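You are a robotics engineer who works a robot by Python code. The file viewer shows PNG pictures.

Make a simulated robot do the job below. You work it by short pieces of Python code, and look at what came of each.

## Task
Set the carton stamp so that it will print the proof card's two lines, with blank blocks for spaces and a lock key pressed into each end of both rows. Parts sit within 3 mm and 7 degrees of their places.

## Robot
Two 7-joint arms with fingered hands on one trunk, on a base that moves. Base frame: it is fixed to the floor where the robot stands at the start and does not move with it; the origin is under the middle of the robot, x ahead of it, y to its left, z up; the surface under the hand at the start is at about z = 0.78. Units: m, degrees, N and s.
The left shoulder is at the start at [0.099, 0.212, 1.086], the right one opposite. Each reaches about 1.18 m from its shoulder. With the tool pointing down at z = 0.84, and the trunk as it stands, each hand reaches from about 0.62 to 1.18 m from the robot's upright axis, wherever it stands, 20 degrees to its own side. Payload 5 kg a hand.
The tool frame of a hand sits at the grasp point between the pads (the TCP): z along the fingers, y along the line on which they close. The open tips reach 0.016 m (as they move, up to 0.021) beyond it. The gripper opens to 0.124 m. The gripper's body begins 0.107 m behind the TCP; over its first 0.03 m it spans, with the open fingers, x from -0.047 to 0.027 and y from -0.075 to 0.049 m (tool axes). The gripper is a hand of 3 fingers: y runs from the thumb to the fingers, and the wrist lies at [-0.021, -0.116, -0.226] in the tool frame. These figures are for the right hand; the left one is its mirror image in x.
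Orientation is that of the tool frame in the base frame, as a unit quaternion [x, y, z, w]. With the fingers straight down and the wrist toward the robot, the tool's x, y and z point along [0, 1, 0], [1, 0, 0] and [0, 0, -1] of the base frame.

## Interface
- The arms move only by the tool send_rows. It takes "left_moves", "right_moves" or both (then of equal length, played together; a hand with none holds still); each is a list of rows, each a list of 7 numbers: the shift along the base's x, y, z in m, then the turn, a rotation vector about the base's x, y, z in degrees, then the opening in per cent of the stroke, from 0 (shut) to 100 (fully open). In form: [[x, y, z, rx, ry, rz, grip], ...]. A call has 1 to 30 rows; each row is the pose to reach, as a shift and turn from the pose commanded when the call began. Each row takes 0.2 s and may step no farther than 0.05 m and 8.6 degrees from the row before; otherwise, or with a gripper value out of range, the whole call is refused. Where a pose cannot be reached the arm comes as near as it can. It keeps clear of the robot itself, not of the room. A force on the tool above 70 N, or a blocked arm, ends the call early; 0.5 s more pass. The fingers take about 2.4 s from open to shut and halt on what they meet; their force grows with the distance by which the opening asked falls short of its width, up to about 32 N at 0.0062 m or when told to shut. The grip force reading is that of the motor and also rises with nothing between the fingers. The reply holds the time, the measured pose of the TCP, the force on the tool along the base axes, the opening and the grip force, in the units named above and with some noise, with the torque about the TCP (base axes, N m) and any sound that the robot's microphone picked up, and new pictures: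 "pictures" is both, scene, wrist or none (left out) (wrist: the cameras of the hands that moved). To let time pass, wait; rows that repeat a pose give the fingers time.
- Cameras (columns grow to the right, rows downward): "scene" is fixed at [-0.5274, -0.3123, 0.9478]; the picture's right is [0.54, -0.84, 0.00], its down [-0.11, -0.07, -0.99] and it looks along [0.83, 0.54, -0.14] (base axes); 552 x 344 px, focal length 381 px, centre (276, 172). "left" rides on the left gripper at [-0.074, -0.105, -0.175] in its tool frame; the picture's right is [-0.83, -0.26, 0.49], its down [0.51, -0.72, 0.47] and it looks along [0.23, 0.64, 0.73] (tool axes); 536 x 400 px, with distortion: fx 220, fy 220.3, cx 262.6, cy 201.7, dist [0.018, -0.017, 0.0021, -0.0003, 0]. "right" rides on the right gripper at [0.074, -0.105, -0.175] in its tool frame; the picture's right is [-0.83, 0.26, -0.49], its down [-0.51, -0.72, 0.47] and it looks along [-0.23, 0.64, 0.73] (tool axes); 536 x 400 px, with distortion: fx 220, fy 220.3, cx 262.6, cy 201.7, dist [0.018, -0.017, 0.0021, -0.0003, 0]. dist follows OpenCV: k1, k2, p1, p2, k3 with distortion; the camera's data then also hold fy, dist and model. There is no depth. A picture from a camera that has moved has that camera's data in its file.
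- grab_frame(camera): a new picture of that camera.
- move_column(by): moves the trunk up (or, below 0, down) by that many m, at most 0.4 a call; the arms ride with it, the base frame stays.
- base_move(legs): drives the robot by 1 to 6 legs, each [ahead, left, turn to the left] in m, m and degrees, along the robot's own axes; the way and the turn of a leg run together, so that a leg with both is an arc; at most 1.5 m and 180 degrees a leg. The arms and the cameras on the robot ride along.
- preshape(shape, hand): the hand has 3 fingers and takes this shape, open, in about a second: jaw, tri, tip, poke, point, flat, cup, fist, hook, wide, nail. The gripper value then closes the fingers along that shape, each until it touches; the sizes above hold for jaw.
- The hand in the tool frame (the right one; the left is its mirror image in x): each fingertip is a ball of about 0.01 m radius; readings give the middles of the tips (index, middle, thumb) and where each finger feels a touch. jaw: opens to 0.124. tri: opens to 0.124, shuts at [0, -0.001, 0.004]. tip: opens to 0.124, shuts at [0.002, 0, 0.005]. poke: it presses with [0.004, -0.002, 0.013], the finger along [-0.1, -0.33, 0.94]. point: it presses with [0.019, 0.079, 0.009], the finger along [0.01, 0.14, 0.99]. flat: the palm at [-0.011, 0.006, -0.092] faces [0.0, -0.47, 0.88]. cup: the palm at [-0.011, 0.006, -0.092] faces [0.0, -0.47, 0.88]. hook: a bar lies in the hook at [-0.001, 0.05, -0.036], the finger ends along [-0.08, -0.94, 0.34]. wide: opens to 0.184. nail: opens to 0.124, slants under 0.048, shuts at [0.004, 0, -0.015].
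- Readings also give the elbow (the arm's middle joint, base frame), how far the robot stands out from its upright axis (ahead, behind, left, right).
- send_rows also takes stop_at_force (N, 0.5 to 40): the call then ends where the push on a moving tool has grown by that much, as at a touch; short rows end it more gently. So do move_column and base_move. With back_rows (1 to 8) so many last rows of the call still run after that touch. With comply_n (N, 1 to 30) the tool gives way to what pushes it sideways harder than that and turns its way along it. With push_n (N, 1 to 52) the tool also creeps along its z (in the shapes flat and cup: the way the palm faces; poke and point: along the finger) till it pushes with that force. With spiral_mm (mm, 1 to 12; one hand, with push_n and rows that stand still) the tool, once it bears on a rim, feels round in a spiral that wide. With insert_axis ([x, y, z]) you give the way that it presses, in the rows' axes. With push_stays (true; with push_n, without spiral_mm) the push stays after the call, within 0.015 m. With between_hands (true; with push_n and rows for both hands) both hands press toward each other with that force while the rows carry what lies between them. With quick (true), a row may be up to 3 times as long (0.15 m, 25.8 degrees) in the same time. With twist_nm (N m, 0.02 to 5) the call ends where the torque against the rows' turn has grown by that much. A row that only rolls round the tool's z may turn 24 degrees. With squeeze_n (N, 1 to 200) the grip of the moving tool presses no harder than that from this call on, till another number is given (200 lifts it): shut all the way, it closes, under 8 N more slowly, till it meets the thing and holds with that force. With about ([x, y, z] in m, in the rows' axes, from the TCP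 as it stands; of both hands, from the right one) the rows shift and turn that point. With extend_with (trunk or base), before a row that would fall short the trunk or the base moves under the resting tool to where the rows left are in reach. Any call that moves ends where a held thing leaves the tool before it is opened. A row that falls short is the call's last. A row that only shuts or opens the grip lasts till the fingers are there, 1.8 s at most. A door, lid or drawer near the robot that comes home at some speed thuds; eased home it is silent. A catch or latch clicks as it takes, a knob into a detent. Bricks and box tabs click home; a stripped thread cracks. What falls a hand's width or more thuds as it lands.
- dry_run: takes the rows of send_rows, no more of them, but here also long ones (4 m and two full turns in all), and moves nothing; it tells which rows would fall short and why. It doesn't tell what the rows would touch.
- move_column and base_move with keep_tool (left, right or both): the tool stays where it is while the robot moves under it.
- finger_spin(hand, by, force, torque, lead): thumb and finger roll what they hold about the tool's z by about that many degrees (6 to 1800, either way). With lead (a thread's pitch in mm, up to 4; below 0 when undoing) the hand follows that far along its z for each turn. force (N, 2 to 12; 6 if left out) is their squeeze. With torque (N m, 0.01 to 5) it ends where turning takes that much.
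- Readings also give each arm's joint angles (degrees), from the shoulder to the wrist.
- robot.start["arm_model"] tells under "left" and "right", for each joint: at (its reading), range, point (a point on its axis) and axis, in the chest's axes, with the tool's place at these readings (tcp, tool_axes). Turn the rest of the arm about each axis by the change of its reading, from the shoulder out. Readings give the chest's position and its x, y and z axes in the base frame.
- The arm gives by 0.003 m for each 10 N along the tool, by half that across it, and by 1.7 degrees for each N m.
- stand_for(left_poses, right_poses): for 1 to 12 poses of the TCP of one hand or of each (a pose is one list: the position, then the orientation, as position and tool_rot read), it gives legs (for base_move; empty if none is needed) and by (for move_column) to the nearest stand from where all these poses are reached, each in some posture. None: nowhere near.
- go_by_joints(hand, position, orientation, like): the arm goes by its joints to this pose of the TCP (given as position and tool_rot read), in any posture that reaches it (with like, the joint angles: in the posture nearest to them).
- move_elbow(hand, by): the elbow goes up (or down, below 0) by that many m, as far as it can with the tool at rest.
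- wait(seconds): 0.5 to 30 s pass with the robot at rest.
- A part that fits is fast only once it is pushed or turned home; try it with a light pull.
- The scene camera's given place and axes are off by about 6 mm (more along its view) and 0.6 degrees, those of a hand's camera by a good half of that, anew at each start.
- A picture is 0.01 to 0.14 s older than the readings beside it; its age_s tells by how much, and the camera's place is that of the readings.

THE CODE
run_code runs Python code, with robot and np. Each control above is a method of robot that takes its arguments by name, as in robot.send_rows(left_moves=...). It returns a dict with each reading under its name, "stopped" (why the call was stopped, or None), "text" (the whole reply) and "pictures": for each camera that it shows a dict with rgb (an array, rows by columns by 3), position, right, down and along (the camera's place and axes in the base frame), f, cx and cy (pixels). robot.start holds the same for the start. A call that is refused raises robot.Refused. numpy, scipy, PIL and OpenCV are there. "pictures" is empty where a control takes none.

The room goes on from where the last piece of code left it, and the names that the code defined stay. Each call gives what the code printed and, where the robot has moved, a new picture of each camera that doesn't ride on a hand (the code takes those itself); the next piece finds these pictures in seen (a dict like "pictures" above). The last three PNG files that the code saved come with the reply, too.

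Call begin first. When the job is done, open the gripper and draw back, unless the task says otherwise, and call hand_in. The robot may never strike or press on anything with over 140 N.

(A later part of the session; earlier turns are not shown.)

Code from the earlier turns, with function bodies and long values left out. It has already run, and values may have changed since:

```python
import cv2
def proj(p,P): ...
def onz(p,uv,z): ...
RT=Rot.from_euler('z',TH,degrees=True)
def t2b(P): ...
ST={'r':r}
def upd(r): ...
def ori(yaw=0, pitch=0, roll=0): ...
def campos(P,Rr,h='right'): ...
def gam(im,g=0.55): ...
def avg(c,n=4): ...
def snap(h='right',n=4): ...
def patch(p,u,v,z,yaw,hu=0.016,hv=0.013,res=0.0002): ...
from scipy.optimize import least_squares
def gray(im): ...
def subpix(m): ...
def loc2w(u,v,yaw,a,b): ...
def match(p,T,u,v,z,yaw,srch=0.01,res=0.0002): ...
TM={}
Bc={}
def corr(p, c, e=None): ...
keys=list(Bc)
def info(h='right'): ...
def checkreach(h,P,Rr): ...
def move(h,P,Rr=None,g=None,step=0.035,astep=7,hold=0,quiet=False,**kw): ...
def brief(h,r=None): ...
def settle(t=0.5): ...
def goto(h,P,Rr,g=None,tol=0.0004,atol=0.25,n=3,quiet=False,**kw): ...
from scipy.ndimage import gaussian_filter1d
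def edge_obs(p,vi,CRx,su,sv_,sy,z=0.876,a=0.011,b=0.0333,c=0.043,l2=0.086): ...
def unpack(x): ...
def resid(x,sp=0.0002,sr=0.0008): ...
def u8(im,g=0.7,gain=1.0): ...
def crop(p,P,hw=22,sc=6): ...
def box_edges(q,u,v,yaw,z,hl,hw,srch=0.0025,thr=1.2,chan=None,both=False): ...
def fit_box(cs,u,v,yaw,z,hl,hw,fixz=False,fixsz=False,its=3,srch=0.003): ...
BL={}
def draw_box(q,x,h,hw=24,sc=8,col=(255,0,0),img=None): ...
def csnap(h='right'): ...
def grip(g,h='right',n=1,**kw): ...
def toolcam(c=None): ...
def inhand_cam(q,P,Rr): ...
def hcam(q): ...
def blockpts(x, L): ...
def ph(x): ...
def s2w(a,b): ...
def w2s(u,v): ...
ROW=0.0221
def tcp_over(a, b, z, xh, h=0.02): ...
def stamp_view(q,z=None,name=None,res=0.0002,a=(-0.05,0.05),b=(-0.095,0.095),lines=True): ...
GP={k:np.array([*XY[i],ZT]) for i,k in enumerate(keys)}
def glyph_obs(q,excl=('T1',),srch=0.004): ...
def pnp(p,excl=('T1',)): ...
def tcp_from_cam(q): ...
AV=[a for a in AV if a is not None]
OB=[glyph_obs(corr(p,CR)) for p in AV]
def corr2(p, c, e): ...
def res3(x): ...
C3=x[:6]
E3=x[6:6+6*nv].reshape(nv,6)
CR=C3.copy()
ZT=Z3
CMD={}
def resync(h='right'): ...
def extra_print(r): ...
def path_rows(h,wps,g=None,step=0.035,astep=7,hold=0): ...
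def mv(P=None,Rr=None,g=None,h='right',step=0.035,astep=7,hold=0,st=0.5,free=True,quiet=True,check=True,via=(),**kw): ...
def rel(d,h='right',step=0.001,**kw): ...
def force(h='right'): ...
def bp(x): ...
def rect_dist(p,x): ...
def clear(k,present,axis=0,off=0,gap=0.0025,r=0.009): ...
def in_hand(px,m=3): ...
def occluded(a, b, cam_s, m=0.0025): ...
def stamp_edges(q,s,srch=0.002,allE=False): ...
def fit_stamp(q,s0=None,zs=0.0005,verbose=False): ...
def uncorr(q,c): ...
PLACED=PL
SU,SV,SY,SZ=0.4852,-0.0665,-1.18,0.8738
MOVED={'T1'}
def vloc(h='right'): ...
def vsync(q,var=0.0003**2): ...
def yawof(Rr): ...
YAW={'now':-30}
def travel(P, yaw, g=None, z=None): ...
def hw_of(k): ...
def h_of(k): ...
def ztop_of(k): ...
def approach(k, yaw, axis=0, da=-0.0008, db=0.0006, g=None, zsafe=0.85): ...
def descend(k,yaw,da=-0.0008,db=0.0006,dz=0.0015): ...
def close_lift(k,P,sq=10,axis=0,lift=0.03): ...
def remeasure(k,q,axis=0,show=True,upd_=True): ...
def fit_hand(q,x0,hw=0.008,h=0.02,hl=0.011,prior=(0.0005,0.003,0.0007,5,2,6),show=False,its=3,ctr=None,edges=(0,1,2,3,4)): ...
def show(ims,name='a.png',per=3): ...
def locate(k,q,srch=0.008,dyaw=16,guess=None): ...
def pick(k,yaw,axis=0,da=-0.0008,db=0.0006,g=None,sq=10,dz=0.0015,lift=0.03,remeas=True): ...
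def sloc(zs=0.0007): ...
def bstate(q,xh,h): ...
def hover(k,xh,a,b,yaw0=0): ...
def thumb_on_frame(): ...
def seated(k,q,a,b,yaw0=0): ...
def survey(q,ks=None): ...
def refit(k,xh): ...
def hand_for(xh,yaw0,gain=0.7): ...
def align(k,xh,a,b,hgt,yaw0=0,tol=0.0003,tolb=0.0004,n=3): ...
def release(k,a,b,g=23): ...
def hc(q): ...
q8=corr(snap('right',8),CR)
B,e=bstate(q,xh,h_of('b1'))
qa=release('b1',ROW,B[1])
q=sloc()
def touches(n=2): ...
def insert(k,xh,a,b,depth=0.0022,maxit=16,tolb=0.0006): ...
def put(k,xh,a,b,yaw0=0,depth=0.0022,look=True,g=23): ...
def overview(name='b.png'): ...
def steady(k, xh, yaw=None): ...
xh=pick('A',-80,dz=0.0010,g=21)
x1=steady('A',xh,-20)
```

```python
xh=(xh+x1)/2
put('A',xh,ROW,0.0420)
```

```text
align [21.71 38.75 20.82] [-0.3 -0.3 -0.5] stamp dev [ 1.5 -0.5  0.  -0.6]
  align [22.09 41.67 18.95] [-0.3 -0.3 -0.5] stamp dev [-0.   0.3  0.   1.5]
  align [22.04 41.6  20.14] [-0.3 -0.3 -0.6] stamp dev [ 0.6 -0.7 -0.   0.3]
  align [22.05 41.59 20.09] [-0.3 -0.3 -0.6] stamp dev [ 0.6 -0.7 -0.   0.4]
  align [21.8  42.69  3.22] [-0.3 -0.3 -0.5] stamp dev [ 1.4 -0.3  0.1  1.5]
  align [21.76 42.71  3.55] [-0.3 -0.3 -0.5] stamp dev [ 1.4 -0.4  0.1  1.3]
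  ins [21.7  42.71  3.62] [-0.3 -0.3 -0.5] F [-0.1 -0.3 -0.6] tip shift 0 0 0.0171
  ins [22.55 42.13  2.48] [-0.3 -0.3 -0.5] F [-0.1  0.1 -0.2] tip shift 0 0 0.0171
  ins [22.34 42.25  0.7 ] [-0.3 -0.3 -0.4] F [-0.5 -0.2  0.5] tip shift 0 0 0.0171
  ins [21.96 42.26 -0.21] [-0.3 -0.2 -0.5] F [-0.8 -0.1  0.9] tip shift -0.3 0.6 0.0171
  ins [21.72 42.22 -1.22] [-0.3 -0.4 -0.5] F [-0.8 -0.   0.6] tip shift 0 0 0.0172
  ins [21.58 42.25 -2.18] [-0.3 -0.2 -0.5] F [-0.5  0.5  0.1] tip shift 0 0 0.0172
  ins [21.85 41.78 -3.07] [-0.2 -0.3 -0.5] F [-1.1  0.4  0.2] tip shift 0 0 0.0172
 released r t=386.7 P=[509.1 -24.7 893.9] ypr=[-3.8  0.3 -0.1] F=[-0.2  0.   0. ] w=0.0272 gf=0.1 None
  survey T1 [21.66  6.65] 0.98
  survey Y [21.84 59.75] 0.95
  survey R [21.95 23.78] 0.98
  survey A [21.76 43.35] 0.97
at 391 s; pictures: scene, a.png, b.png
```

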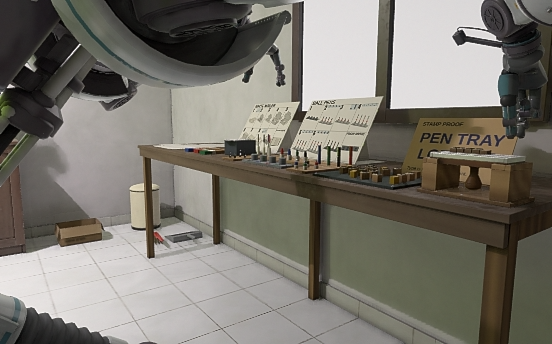

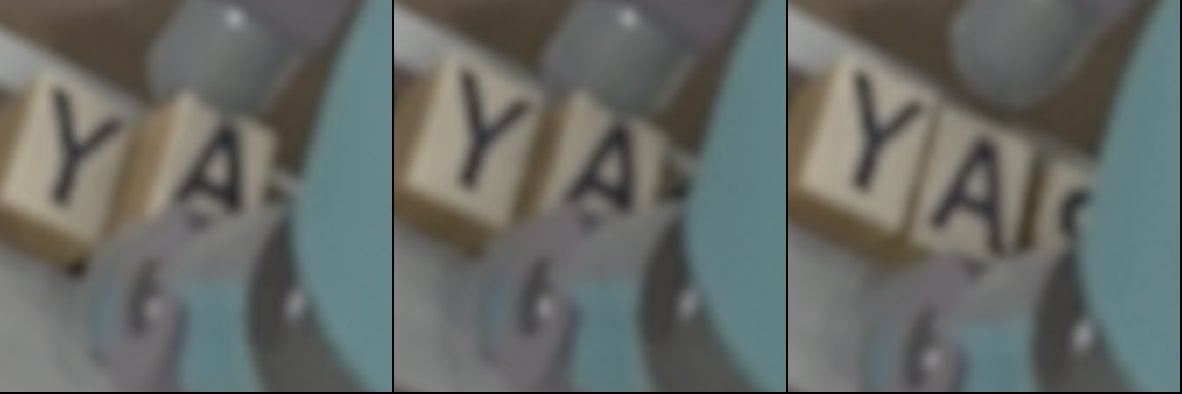

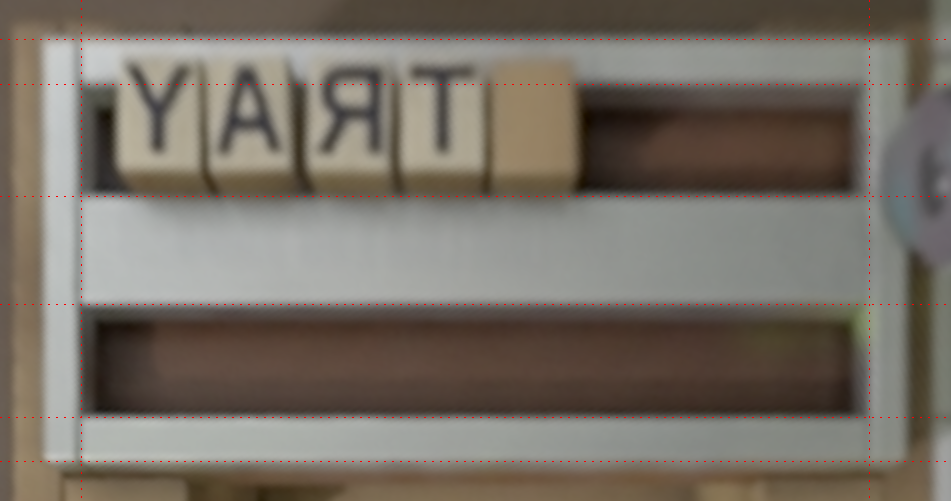

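```python
PLACED['b1']=(ROW,-0.0115)
xh=pick('P',0,dz=0.0008,g=20)
x1=steady('P',xh,-20)
```

```text
P hover [536.2 253.2 834. ] [-4.3  0.  -0.2] n 9
 seen P [535.1 254.9  -4.8] shift [-0.1  0.2 -0.5] 23 0.3
 down err [-0.53  0.63 -0.05] yaw err 0.2 n 8 F [-0.1  0.1 -0.3] None
 seen P [535.6 254.9  -5.6] shift [ 0.5  0.1 -1.1] 28 0.35
 grip 0.0185 10.4 [[0.0018, 0.0115, 0.0048], None, [0.0001, -0.011, 0.0029]] [[0.0027, 0.0176, 0.0047], [-0.0123, -0.0042, -0.0701], [0.0, -0.0187, 0.0027]]
 in hand [ 1.4 -1.2 -0.6  1.9 -0.2  5.4] 20 0.5 w 0.0185
 in hand [ 1.9 -2.  -0.6  2.1  0.4  8.7] 19 0.55 0.0185
at 402 s; pictures: scene, a.png, c.png
```

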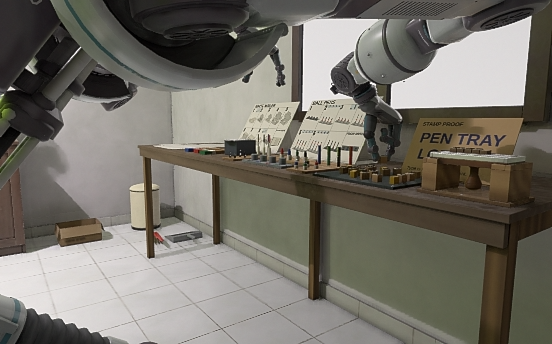

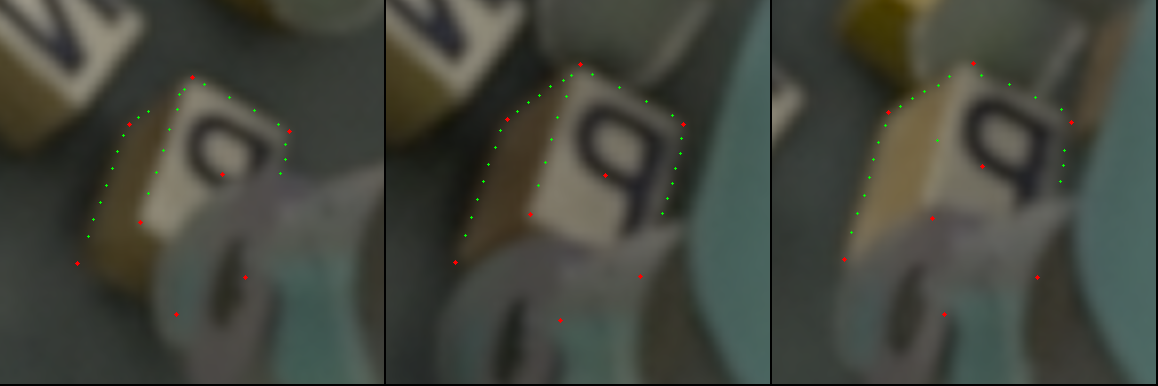

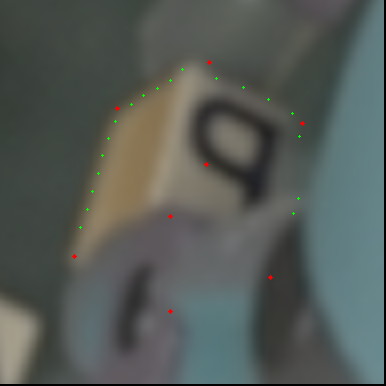

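```python
def fit_hand(q,x0,hw=0.008,h=0.02,hl=0.011,prior=(0.0005,0.003,0.0007,5,2,6),show=False,its=3,ctr=None,edges=(0,1,2,3,4),R0=3.0):
    c=hcam(q); img=np.asarray(c['rgb']).astype(np.float32); x=np.array(x0,float); x0=x.copy()
    plain=h<0.019 and h>0.015
    E_=[([hl,hw-0.003,0],[hl,-hw+0.002,0],[1,0,0],4),([hl-0.002,-hw,0],[-0.002,-hw,0],[0,-1,0],6),
        ([hl-0.002,hw,-h],[-hl+0.004,hw,-h],[0,0,-1],7),([hl,hw,-0.005],[hl,hw,-h+0.003],[1,0,0],5),([hl-0.003,hw,0],[-hl+0.004,hw,0],[0,0,-1],6)]
    yel=img[...,0]-img[...,2]
    chs=[img[...,0]+0.7*yel]*2+[0.5*img[...,0]+1.5*yel]*2+[img[...,0]+img[...,1] if plain else 2.5*img[...,2]-img[...,0]]
    for it in range(its):
        O=[]
        for ei,(A,B,out,n) in enumerate(E_):
            if ei not in edges: continue
            A=np.array(A);B=np.array(B)
            pa,pb=proj(c,blockpts(x,A)),proj(c,blockpts(x,B)); tt=(pb-pa)/np.linalg.norm(pb-pa); nn=np.array([-tt[1],tt[0]])
            if (proj(c,blockpts(x,A+0.002*np.array(out)))-pa)@nn<0: nn=-nn
            for s in np.linspace(0,1,n):
                L=A+(B-A)*s; p0=proj(c,blockpts(x,L)); R_=R0 if it==0 else 1.6
                if ei in(0,1,4): R_=min(R_,2.0)
                ds=np.arange(-R_-1,R_+1.01,0.1); prof=0
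                for k in(-0.7,0,0.7):
                    pp=(p0+ds[:,None]*nn+k*tt).astype(np.float32)
                    prof=prof+cv2.remap(chs[ei],pp[None,:,0].copy(),pp[None,:,1].copy(),cv2.INTER_CUBIC)[0]
                g=-gaussian_filter1d(prof/3,3,order=1,mode='nearest')
                if ei==4 and plain: g=np.abs(g)
                j=np.argmax(g[10:-10])+10
                if j in(10,len(g)-11) or g[j]<0.6: continue
                w=np.clip(g-0.6*g[j],0,None); w[:max(0,j-10)]=0; w[j+10:]=0
                O.append((L,p0+nn*(w*ds).sum()/w.sum(),nn,ei,g[j]))
        Ls=np.array([o[0] for o in O]); ps=np.array([o[1] for o in O]); ns=np.array([o[2] for o in O]); ws=np.array([[0.35,0.25,0.2,0.25,0.4][o[3]]*max(1,1.5/o[4]) for o in O])
        f=lambda x: np.concatenate([((proj(c,blockpts(x,Ls))-ps)*ns).sum(1)/ws,(x-x0)/np.array(prior)])
        s=least_squares(f,x,loss='soft_l1',x_scale=[1e-3]*3+[1]*3); x=s.x
    im=None
    if show:
        sc=8;hw_=24; cc=np.array([0,0,0] if ctr is None else ctr)+[0,0,-0.008]; c0=proj(c,cc); im=u8(crop(c,cc,hw_,sc)).copy()
        for o in O: cv2.circle(im,tuple(np.round((o[1]-c0+hw_)*sc).astype(int)),1,(0,255,0),-1)
        for dz in(0,-h):
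            for a,b_ in[(1,1),(1,-1),(-1,-1),(-1,1)]:
                cv2.circle(im,tuple(np.round((proj(c,blockpts(x,np.array([a*hl,b_*hw,dz])))-c0+hw_)*sc).astype(int)),2,(255,0,0),-1)
    return x,len(O),np.sqrt(np.mean((s.fun[:len(O)]*ws)**2)),im
PRI=(0.0008,0.002,0.0003,3,2,2.5)
def refit(k,xh):
    q=csnap(); x0=np.array([0,0.0006,xh[2],1.5,-0.5,0]); x0[:2]=(x0[:2]+xh[:2])/2
    x,n,er,im=fit_hand(q,x0,hw=hw_of(k),h=h_of(k),show=True,prior=PRI); print(' in hand',ph(x),n,round(er,2),ST['r']['right_width']); return x,im
def close_lift(k,P,sq=10,axis=0,lift=0.03):
    grip(0,n=2,squeeze_n=sq); settle(); r=ST['r']; print(' grip',r['right_width'],r['right_grasp_force'],r.get('right_touch'),r['right_fingertips'])
    rel([0,0,lift],step=0.008)
    q=csnap(); hl,hw=(0.011,hw_of(k)) if axis==0 else (hw_of(k),0.011)
    x,n,e,im=fit_hand(q,[0,0.0006,ztop_of(k)-P[2],1.5,-0.5,0],hw=hw,hl=hl,h=h_of(k),prior=PRI,show=True)
    print(' in hand',ph(x),n,round(e,2),'w',ST['r']['right_width'])
    return x,im
x1,im=refit('P',np.array([0.0005,0.0005,-0.0006,2,0,0])); T=touches(5); print(np.round(T*1000,1)); show([im])
```

```text
in hand [ 0.9  0.5 -0.5  0.9 -0.1 -0.2] 23 0.41 0.0185
[  1.8  11.1   4.9   0.4 -11.    3.2]
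at 404 s; pictures: scene, a.png
```

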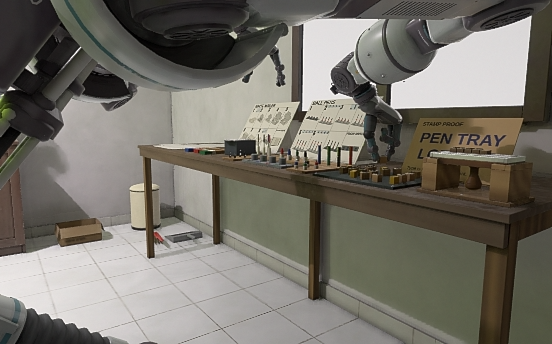

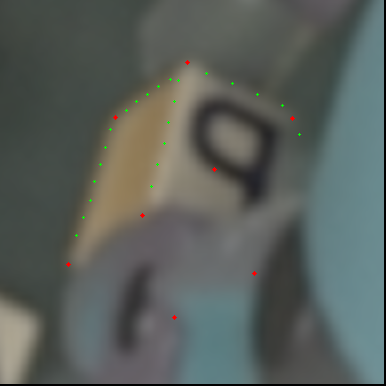

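```python
xh=x1.copy(); xh[0]=0.0006
put('P',xh,ROW,-0.0645,depth=0.0016)
```

```text
align [ 20.82 -64.47  19.28] [-0.  -0.  -0.1] stamp dev [-0.7 -0.3 -0.   0. ]
  align [ 22.27 -64.16  20.26] [-0.  -0.1 -0.1] stamp dev [ 0.6 -1.2  0.   0.7]
  align [ 22.28 -64.15  20.24] [-0.  -0.1 -0.1] stamp dev [ 0.6 -1.2  0.   0.8]
  align [ 21.62 -65.1    4.99] [-0.   0.  -0.2] stamp dev [-1.   0.  -0.   0.4]
  align [ 22.23 -64.26   3.92] [-0.   0.  -0.2] stamp dev [ 0.1 -0.3 -0.1 -1.2]
  ins [ 22.24 -64.29   3.92] [-0.   0.  -0.2] F [ 0.2 -0.1 -0.2] tip shift 0 0 0.0185
  ins [ 22.18 -64.37   1.8 ] [-0.  -0.1 -0.2] F [-0.  -0.2 -0.4] tip shift 0 0 0.0185
  ins [ 22.25 -64.38   1.81] [-0.  -0.1 -0.2] F [0.3 0.1 0.1] tip shift 0 0 0.0185
  ins [ 22.03 -64.78  -0.36] [-0.  -0.1 -0.1] F [-0.8 -0.4  0.7] tip shift 0 0 0.0185
  ins [ 21.86 -64.68  -1.28] [-0.  -0.1 -0.1] F [-0.7 -0.3  0. ] tip shift 0 0 0.0185
  ins [ 21.72 -64.67  -2.08] [-0.  -0.2 -0.2] F [-0.1 -0.2  0.4] tip shift 0 0 0.0185
 released r t=420.8 P=[ 507.  -129.8  892.6] ypr=[-2.   0.1  0.3] F=[ 0.3 -0.1  0.1] w=0.0284 gf=0.0 None
  survey T1 [21.65  6.65] 0.99
  survey Y [21.89 59.75] 0.94
  survey R [21.95 23.79] 0.98
  survey A [21.75 43.34] 0.97
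at 424 s; pictures: scene, a.png, b.png
```

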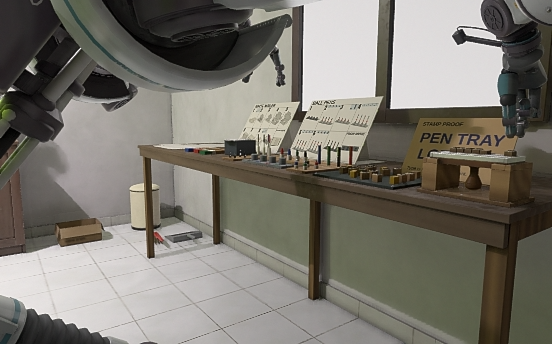

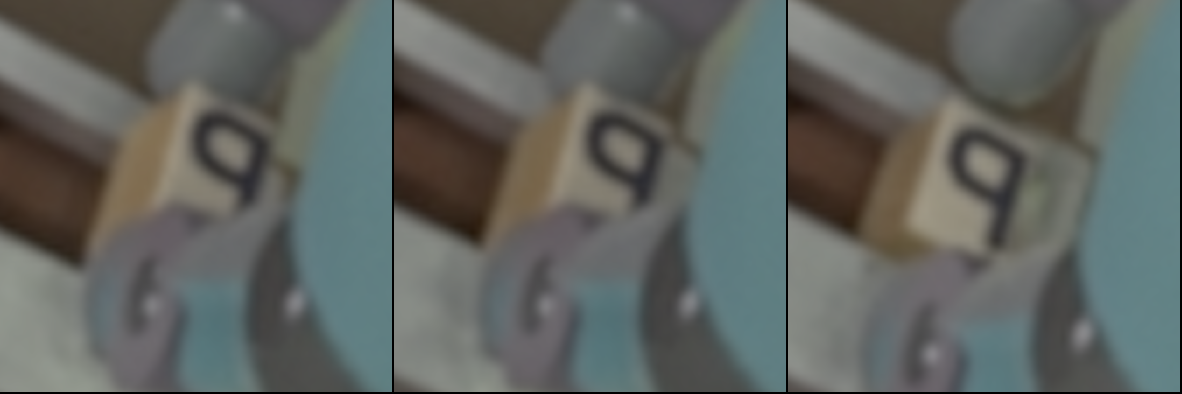

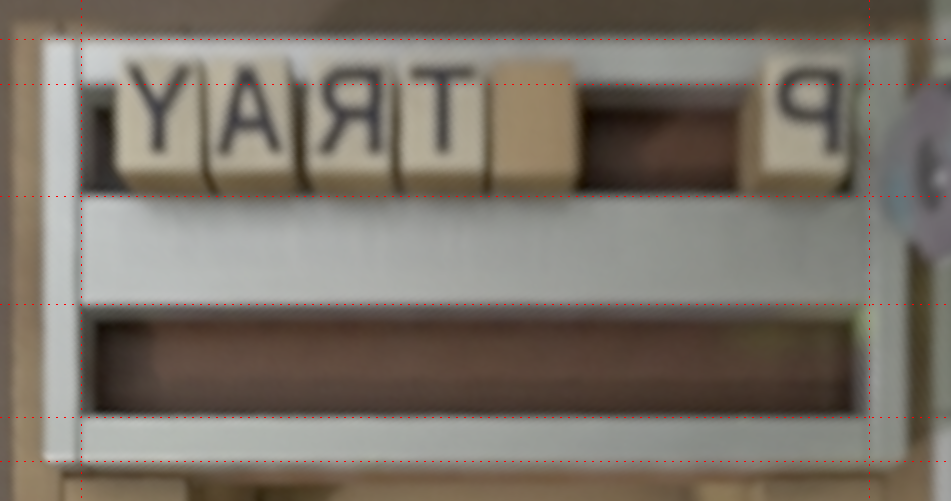

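```python
BL0={}
cams3=[corr2(p,C3,E3[i]) for i,p in enumerate(AV)]
tiles=[]
for k in keys:
    if k in('T1',): continue
    g=GP[k]; good=[]
    for i,c in enumerate(cams3):
        if k in [o[0] for o in OB[i]] and not in_hand(proj(c,g),20):
            d=c['position']-g; ang=np.degrees(np.arctan2(np.hypot(d[0],d[1]),d[2]))
            good.append((ang,i))
    good=[i for a,i in sorted(good)[:8]]
    x,n,m=fit_box([cams3[i] for i in good],g[0],g[1],Bc[k][2],0.807,0.0111,0.0081,fixz=True,fixsz=True)
    im=np.mean([(lambda t:t/np.percentile(t,90))(patch(cams3[i],x[0],x[1],0.8085,x[2],0.013,0.010,0.0001)) for i in good],0)
    gm=im.mean(-1)[30:-30,28:-28]; th=(np.percentile(gm,3)+np.percentile(gm,85))/2
    ys,xs=np.nonzero(gm<th)
    print(k,'glyph bbox centre (up,left) mm',round((gm.shape[0]/2-0.5-(ys.min()+ys.max())/2)*0.1,2),round((gm.shape[1]/2-0.5-(xs.min()+xs.max())/2)*0.1,2),'size',np.ptp(ys)*0.1,np.ptp(xs)*0.1)
    tiles.append(u8(im*200,1.0))
show(tiles,per=6)
```

```text
R glyph bbox centre (up,left) mm 0.25 0.0 size 16.1 12.0
L glyph bbox centre (up,left) mm -0.1 0.05 size 16.2 12.3
F glyph bbox centre (up,left) mm 0.85 -0.55 size 18.3 13.3
N glyph bbox centre (up,left) mm -0.05 0.05 size 15.9 12.5
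P glyph bbox centre (up,left) mm 0.0 -0.1 size 16.0 12.8
B glyph bbox centre (up,left) mm -0.2 -0.05 size 16.0 12.5
T2 glyph bbox centre (up,left) mm 0.8 0.0 size 18.400000000000002 14.4
K glyph bbox centre (up,left) mm 0.1 0.35 size 16.0 11.700000000000001
5 glyph bbox centre (up,left) mm 0.0 0.25 size 16.0 10.9
E glyph bbox centre (up,left) mm 0.0 0.1 size 15.8 12.200000000000001
3 glyph bbox centre (up,left) mm -0.05 0.2 size 15.9 10.600000000000001
4 glyph bbox centre (up,left) mm 0.1 -0.1 size 16.0 12.600000000000001
Y glyph bbox centre (up,left) mm 1.0 0.75 size 18.0 12.9
7 glyph bbox centre (up,left) mm 0.9 -0.75 size 18.2 12.9
A glyph bbox centre (up,left) mm 0.0 0.0 size 16.2 11.8
O glyph bbox centre (up,left) mm 0.1 -0.15 size 16.2 12.700000000000001
2 glyph bbox centre (up,left) mm -0.15 0.0 size 16.1 11.0
at 424 s; pictures: a.png
```

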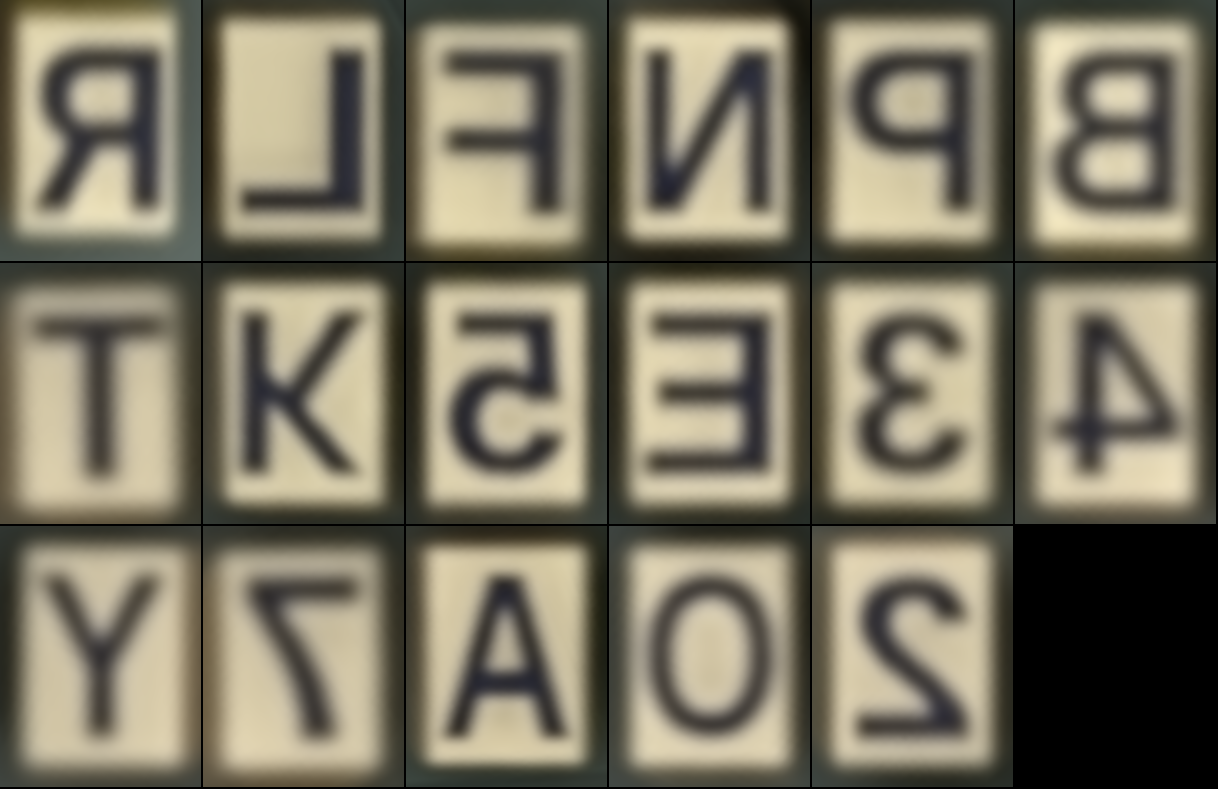

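```python
PLACED['P']=(ROW,-0.0642)
xh=pick('N',-110,db=0.0016,da=-0.0012,dz=0.0010,g=20)
x1=steady('N',xh,-100)
```

```text
Traceback (most recent call last):
  File "code39", line 4, in pick
    q,yaw=approach(k,yaw,axis,da,db,g)
          ~~~~~~~~^^^^^^^^^^^^^^^^^^^^
  File "code36", line 40, in approach
    travel([x[0]-du,x[1]-dv,ztop_of(k)+0.026],yaw,g=g,z=max(zsafe,CMD['right'][0][2]))
    ~~~~~~^^^^^^^^^^^^^^^^^^^^^^^^^^^^^^^^^^^^^^^^^^^^^^^^^^^^^^^^^^^^^^^^^^^^^^^^^^^^
  File "code36", line 26, in travel
    if mv(tgt,Rr,g=g,via=via,st=0.5 if i==n else 0): raise Exception('stopped')
       ~~^^^^^^^^^^^^^^^^^^^^^^^^^^^^^^^^^^^^^^^^^^
  File "code33", line 26, in mv
    if not t.startswith('every row'): raise Exception(t)
                                      ^^^^^^^^^^^^^^^^^^
Exception: right hand would fall short: row 8, 9, 10, 11 (row 8: joint 2, 6 at its end (1 is at the shoulder); short by 0.028 m and 7.0 degrees; no clear posture reaches the last pose from here; it does with the base 0.071 m ahead and 0.071 to the left; it does with the tool turned by [23.0, -19.0, 0.0] degrees about the base axes; with extend_with the robot looks for a place from which the rows are in reach)
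right fingertips at the last pose, as now bent (base frame): [[0.599, 0.061, 0.829], [0.605, 0.092, 0.891], [0.626, 0.097, 0.83]]
at 426 s; pictures: scene
```

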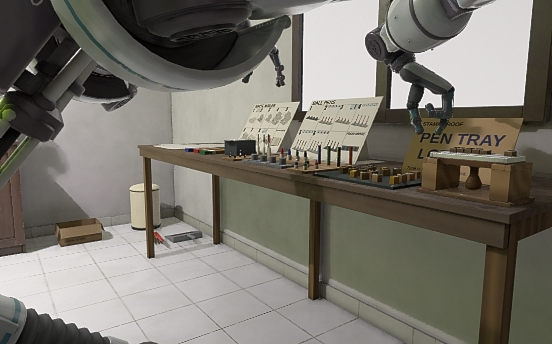

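```python
print(brief('right'),YAW)
def can(P,yaw):
    P=np.array(P); y0=YAW['now']; P0=CMD['right'][0]
    n=14; wps=[(P0+(np.array([P[0],P[1],P0[2]])-P0)*i/n,ori(y0+(yaw-y0)*i/n)) for i in range(1,n+1)]+[(P,None)]
    rows,_,_=path_rows('right',wps,step=0.2,astep=30)
    return robot.dry_run(right_moves=rows)['text'].split('\n')[0][:260]
for k,y in [('N',70.5),('N',-109.5),('L',-77),('k1',-100),('k1',-10),('E',1.5),('5',-4),('2',-103),('b2',-95),('k2',-17),('k3',17)]:
    print(k,y,can([BL[k][0],BL[k][1],0.808],y))
def bpose(P,Rr): return [*map(float,t2b(P)),*map(float,(RT*Rr).as_quat())]
poses=[bpose([BL[k][0],BL[k][1],0.808],ori(y)) for k,y in [('N',-109.5),('L',-77),('k1',-100),('k4',0)]]+[bpose([*s2w(a,b),0.893],ori(y)) for a,b,y in [(-ROW,-0.072,0),(-ROW,0.072,0),(ROW,0.072,-180),(ROW,-0.072,-180)]]
print(robot.stand_for(right_poses=poses)['text'])
```

```text
r t=426.1 P=[523.5  72.1 928.7] ypr=[-54.8  -0.2   0.1] F=[0.4 0.8 0.2] w=0.0236 gf=0.0 {'now': np.float64(-54.7742044293813)}
N 70.5 right hand would fall short: row 13, 14, 15 (row 13: joint 7 at its end (1 is at the shoulder); short by 0.013 m and 7.0 degrees; another posture of the arm reaches the last pose; with extend_with the robot looks for a place from which the rows are in reach)
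N -109.5 right hand would fall short: row 13, 14, 15 (row 13: joint 2, 6 at its end (1 is at the shoulder); short by 0.015 m and 4.0 degrees; no clear posture reaches the last pose from here; it does with the base 0.071 m ahead and 0.071 to the left; it does with the t
L -77 right hand would fall short: row 15 (row 15: joint 2 at its end (1 is at the shoulder); short by 0.031 m and 0.0 degrees; the last pose is in reach with the trunk moved by -0.05 m; with extend_with the robot looks for a place from which the rows are in reach)
k1 -100 right hand would fall short: row 13, 14, 15 (row 13: joint 2, 6 at its end (1 is at the shoulder); short by 0.005 m and 1.0 degrees; the last pose is in reach with the trunk moved by -0.15 m; with extend_with the robot looks for a place from which the rows are
k1 -10 every row is in reach
E 1.5 every row is in reach
5 -4 every row is in reach
2 -103 every row is in reach
b2 -95 every row is in reach
k2 -17 every row is in reach
k3 17 every row is in reach
legs: [[0.15, 0.15, 0.0]]
by: 0.0
at 426 s; pictures: scene
```

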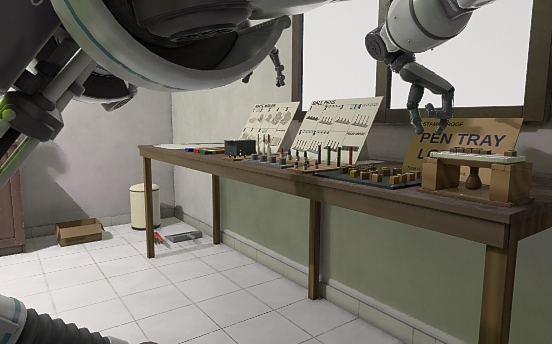

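```python
travel([0.42,0.0,0.96],-40)
r=upd(robot.base_move(legs=[[0.11,0.15,0]])); print(r['stopped'],r['robot x, y, heading']); settle(1)
resync('right'); resync('left'); print(brief('right'),brief('left')); YAW['now']=yawof(CMD['right'][1])
for k,y in [('N',-109.5),('L',-77),('k1',-100),('E',1.5),('5',-4),('2',-103),('b2',-95),('k2',-17),('k3',17),('k4',0),('7',-94)]:
    print(k,y,can([BL[k][0],BL[k][1],0.808],y))
for a,b,y in [(-ROW,-0.072,0),(-ROW,0.072,0),(ROW,0.072,-180),(ROW,-0.072,-180),(-ROW,-0.06,-180)]: print(a,b,y,can([*s2w(a,b),0.893],y))
```

```text
None [-0.1128, 0.3003, -20.1]
r t=431.8 P=[531.9 150.9 960.7] ypr=[-39.7  -0.3   0.2] F=[ 0.   0.2 -0.1] w=0.0236 gf=0.0 l t=431.8 P=[ 469.7  731.  1080.8] ypr=[-0.1  0.   0. ] F=[-0.1 -0.   0. ] w=0.1238 gf=0.0
N -109.5 every row is in reach
L -77 every row is in reach
k1 -100 every row is in reach
E 1.5 every row is in reach
5 -4 every row is in reach
2 -103 every row is in reach
b2 -95 every row is in reach
k2 -17 every row is in reach
k3 17 every row is in reach
k4 0 every row is in reach
7 -94 every row is in reach
-0.0221 -0.072 0 every row is in reach
-0.0221 0.072 0 every row is in reach
0.0221 0.072 -180 every row is in reach
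0.0221 -0.072 -180 every row is in reach
-0.0221 -0.06 -180 every row is in reach
at 432 s; pictures: scene
```

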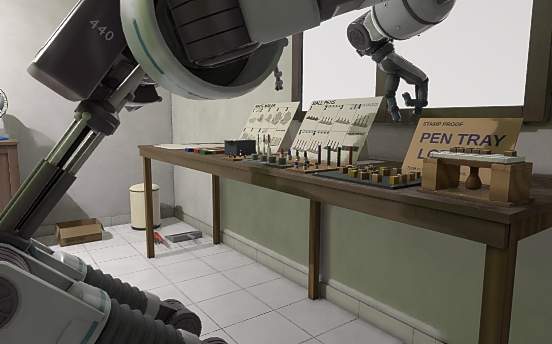

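```python
travel([0.50,0.17,0.87],-40)
for i in range(2):
    q=csnap(); o=glyph_obs(q,excl=MOVED-{'N'},srch=0.008)
    print([(k,np.round((onz(q,uv,ZT)-GP[k])[:2]*1000,1).tolist()) for k,uv in o]); rel([0.003,0,0],step=0.003)
xh=pick('N',-110,db=0.0016,da=-0.0012,dz=0.0010,g=20)
x1=steady('N',xh,-100)
```

```text
[('L', [-1.3, -0.3]), ('F', [-1.3, -0.1]), ('N', [-1.2, -0.2]), ('B', [-1.3, -0.1]), ('K', [-1.3, -0.3]), ('5', [-1.3, -0.3]), ('E', [-1.3, -0.3]), ('3', [-1.3, -0.3]), ('4', [-1.3, -0.2]), ('O', [-1.3, -0.2]), ('2', [-1.2, -0.2])]
[('L', [-0.1, 0.1]), ('F', [0.1, 0.2]), ('N', [-0.1, 0.1]), ('B', [0.1, 0.1]), ('K', [-0.2, 0.1]), ('5', [-0.3, -0.0]), ('E', [-0.2, -0.1]), ('3', [-0.2, 0.0]), ('4', [-0.1, -0.0]), ('O', [-0.2, -0.1]), ('2', [-0.1, -0.1])]
N hover [544.1 283.9 833. ] [-109.3   -0.    -0.2] n 4
 seen N [547.5 283.8  69. ] shift [-0.2  0.4 -1.5] 25 0.32
 down err [ 0.1  -0.02  0.17] yaw err 0.05 n 3 F [0.3 0.2 0. ] None
 seen N [547.  282.6  69.8] shift [-0.6 -1.   0. ] 27 0.35
 grip 0.0154 10.2 [[0.0022, 0.0092, 0.0049], None, [0.0005, -0.012, 0.0041]] [[0.0015, 0.0171, 0.0053], [-0.0132, -0.004, -0.0704], [0.0007, -0.0194, 0.0034]]
 in hand [ 0.3  1.3 -0.9  1.8 -0.9  0.3] 28 0.35 w 0.0155
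 in hand [ 0.4  2.2 -0.7  0.1 -1.5  0.6] 28 0.38 0.0143
at 447 s; pictures: scene, a.png, c.png
```

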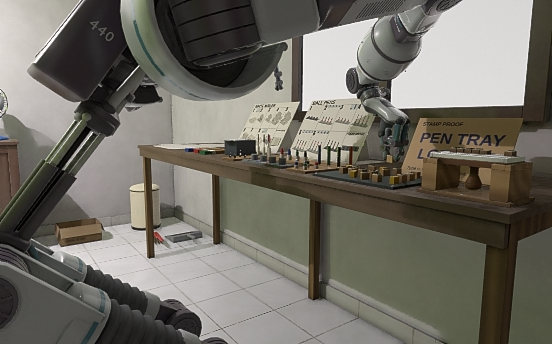

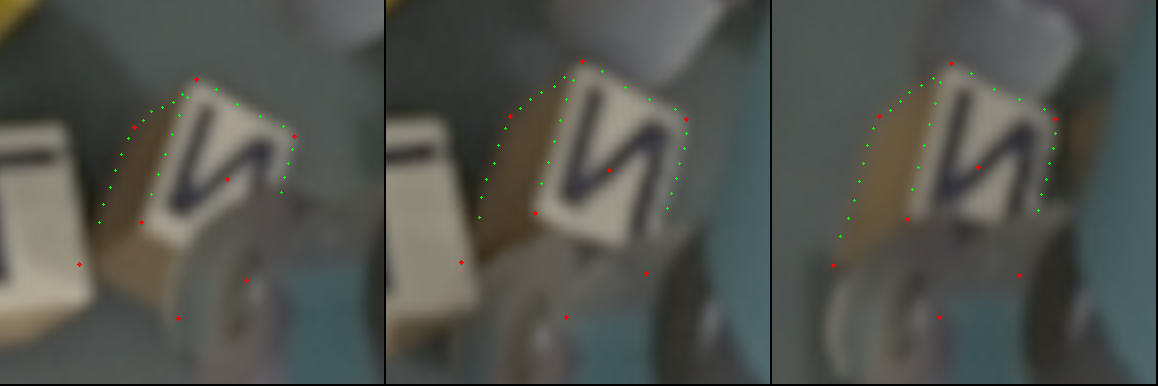

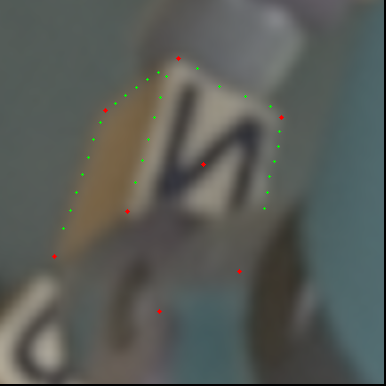

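```python
REF={}
def setref(xh):
    REF['q']=csnap(); REF['xh']=xh.copy()
def drift(q,k):
    xh=REF['xh']
    if k not in TM: return xh
    z=xh[2]+0.001; a0=xh[0]+0.0025
    T=gray(patch(hcam(REF['q']),a0,xh[1],z,0,0.006,0.0065)); u,v,s=match(hcam(q),T,a0,xh[1],z,0,0.003)
    x=xh.copy()
    if s>0.8: x[0]+=u-a0; x[1]+=v-xh[1]
    print('  drift',round((u-a0)*1000,2),round((v-xh[1])*1000,2),round(s,2)); return x
def put(k,xh,a,b,yaw0=0,depth=0.0018,look=True,g=23):
    setref(xh)
    q,B,e=hover(k,xh,a,b,yaw0)
    xh=drift(q,k)
    q,B,e=align(k,xh,a,b,0.004,yaw0,n=2); ims=[hc(q)]
    xh=drift(q,k)
    ok,q,B=insert(k,xh,a,b,depth); ims.append(hc(q))
    if not ok: show(ims); raise Exception('not in')
    if force()[2]>1.5: rel([0,0,0.0006],free=False)
    qa=release(k,a,B[1],g); ims.append(hc(qa)); show(ims)
    if look: overview()
def overview(name='b.png'):
    travel([0.50,-0.165,0.93],0,z=max(0.93,CMD['right'][0][2])); q=sloc(); survey(q); stamp_view(q,name=name); return q
xh=x1.copy(); xh[0]=0.0001; xh[3]=0.8
put('N',xh,ROW,-0.0290,yaw0=-180)
```

```text
align [ 24.28 -28.12  19.2 ] [ 0.  -1.4  0.6] stamp dev [-1.   1.  -0.   0.1]
  align [ 22.59 -28.5   19.38] [ 0.1 -0.2  0.3] stamp dev [-0.7  0.6  0.  -0.2]
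  drift -0.74 0.6 0.92
  align [ 23.32 -29.11  19.4 ] [ 0.1 -0.2  0.3] stamp dev [-0.7  0.6  0.  -0.2]
  align [ 22.4  -29.82   4.24] [ 0.3 -0.3  0.2] stamp dev [-0.3 -0.1 -0.2  0.6]
  align [ 21.93 -29.43   3.79] [ 0.3 -0.3  0.2] stamp dev [-0.3 -0.1 -0.2  0.6]
  drift -0.69 0.55 0.92
  ins [ 21.9  -29.38   3.77] [ 0.3 -0.3  0.2] F [-0.3 -0.1 -0.3] tip shift 0 0 0.0153
  ins [ 22.67 -29.27   2.37] [ 0.3 -0.3  0.2] F [-0.   0.1 -0.2] tip shift 0 0 0.0153
  ins [ 21.52 -29.6    0.77] [ 0.3 -0.2  0.3] F [ 0.1 -0.  -0.1] tip shift 0 0 0.0153
  ins [ 22.77 -29.4   -0.53] [ 0.2 -0.3  0.3] F [ 0.1 -0.1 -0.1] tip shift 0 0 0.0153
  ins [ 22.71 -29.42  -0.5 ] [ 0.3 -0.3  0.3] F [ 0.4  0.3 -0.3] tip shift 0 0 0.0153
  ins [ 22.01 -29.85  -1.81] [ 0.1 -0.3  0.2] F [1.  0.4 0.8] tip shift 0 0 0.0158
 released r t=464.3 P=[504.2 -94.6 893.3] ypr=[178.1   1.1  -0.2] F=[-0.2  0.1  0.3] w=0.0286 gf=0.0 [[0.005, 0.0275, 0.0167], None, None]
  survey T1 [21.63  6.47] 0.98
  survey Y [21.88 59.65] 0.95
  survey R [21.96 23.68] 0.98
  survey A [21.73 43.25] 0.97
  survey P [ 21.52 -63.29] 0.99
  survey N [ 21.98 -28.31] 0.98
at 473 s; pictures: scene, a.png, b.png
```

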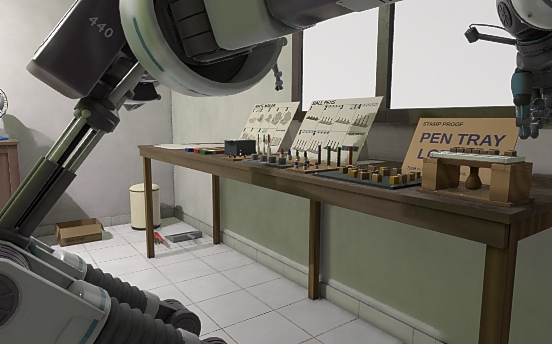

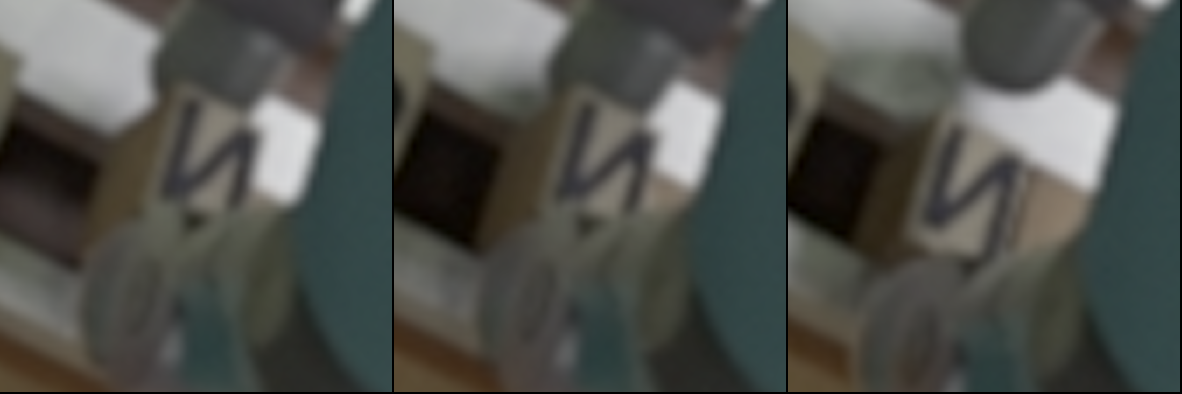

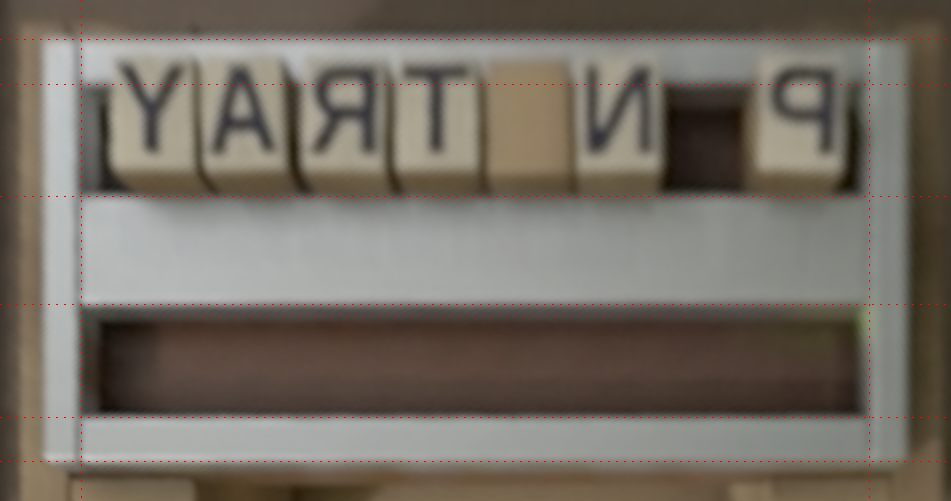

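```python
xh=pick('E',0,db=0.0026,da=0.0000,dz=0.0012,g=19)
x1=steady('E',xh,-60)
```

```text
E hover [478.7 286.6 833.2] [ 1.2  0.1 -0.1] n 5
 seen E [480.9 290.9 180.9] shift [ 0.2  0.3 -0.6] 28 0.23
 down err [ 0.61 -1.85  0.07] yaw err 0.0 n 4 F [ 0.   0.2 -0. ] None
 seen E [482.1 291.1 182.9] shift [1.3 0.3 1.6] 28 0.22
 grip 0.0188 10.6 [[0.0019, 0.0112, 0.0053], None, [0.0008, -0.0114, 0.0028]] [[0.0024, 0.0181, 0.0058], [-0.0128, -0.0041, -0.0708], [-0.0002, -0.0203, 0.0028]]
 in hand [ 0.7 -0.3 -1.2  3.7 -0.6  0. ] 8 0.14 w 0.0188
 in hand [ 0.6 -0.3 -1.2  3.3 -0.4  0. ] 8 0.13 0.0188
at 487 s; pictures: scene, a.png, c.png
```

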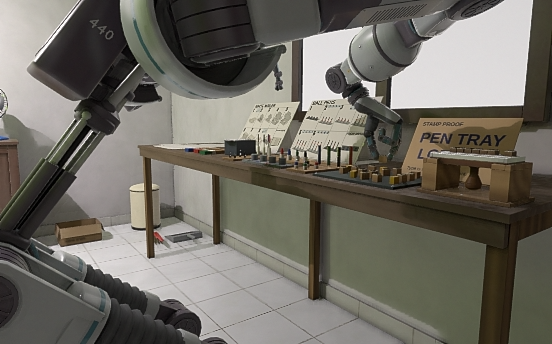

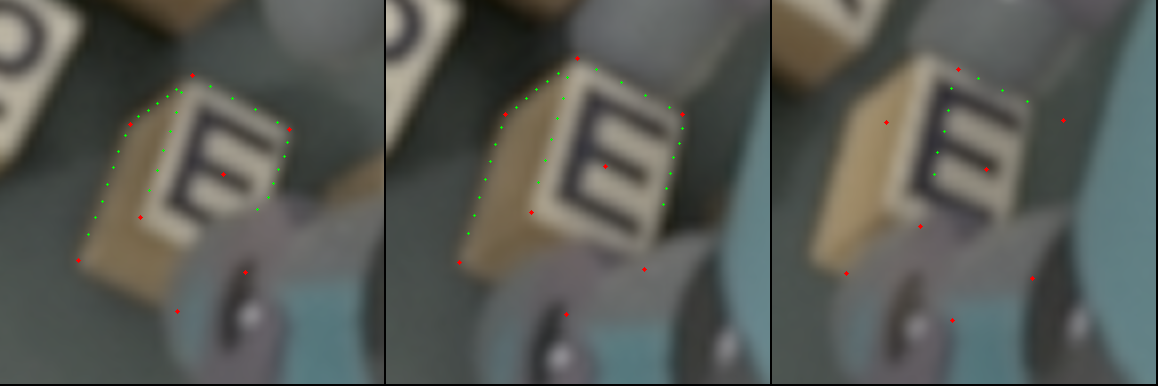

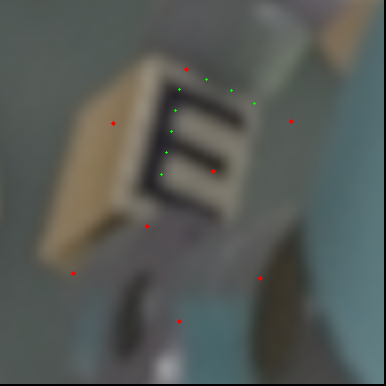

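```python
def stage(k,xh,u,v,yaw,byaw,g=24):
    # set the held block down at (u,v) with the hand at this yaw; byaw is the block's yaw then
    du,dv=loc2w(0,0,yaw,xh[0],xh[1]); z=ztop_of(k)-xh[2]
    travel([u-du,v-dv,z+0.012],yaw,z=max(0.85,CMD['right'][0][2]))
    rel([0,0,-0.009],step=0.003,st=0)
    for i in range(5):
        rel([0,0,-0.001],free=False)
        if force()[2]>1.0: break
    print(' set down',brief('right'))
    grip(g,n=2); settle(); print('  open',ST['r'].get('right_touch'))
    rel([0,0,0.012],step=0.004,st=0,free=False); rel([0,0,0.03],step=0.015)
    BL[k]=np.array([u,v,byaw,ztop_of(k),0.011,hw_of(k)])
def look_at(k,yaw=0):
    # view from the hand's usual side, then find the block anew
    x=BL[k]; d=loc2w(0,0,yaw,-0.01,0.045)
    travel([x[0]-d[0],x[1]-d[1],0.85],yaw,z=max(0.85,CMD['right'][0][2]))
    q,n=vloc(); vsync(q,0.0004**2)
    if k in TM:
        y,s=locate(k,q); print(' located',k,bp(y)[:3],round(s,2),'n',n)
        if s<0.85: raise Exception('poor match')
    else:
        y,nn,m=fit_box([q],*x[:3],ztop_of(k),0.0111,hw_of(k)+0.0001,fixz=True,fixsz=True,srch=0.004); print(' located',k,bp(y)[:3],nn,round(m,2),'n',n)
    BL[k]=y
    return draw_box(q,y,h_of(k))
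x1,n,er,im=fit_hand(csnap(),[0.0005,0.0045,-0.0012,2,0,0],prior=PRI,show=True); print(ph(x1),n,er)
stage('E',x1,0.525,0.172,-180,-180+x1[3]+180)
im2=look_at('E'); show([im,im2])
```

```text
[ 0.4  4.9 -1.1  2.1  0.5 -0.5] 28 0.2544232733657223
 set down r t=497.9 P=[527.3 178.1 806.8] ypr=[-1.798e+02 -1.000e-01  2.000e-01] F=[-0.6  0.3  0.2] w=0.0173 gf=10.1
  open None
 located E [528.7 174.7   3.7] 0.95 n 9
at 509 s; pictures: scene, a.png
```

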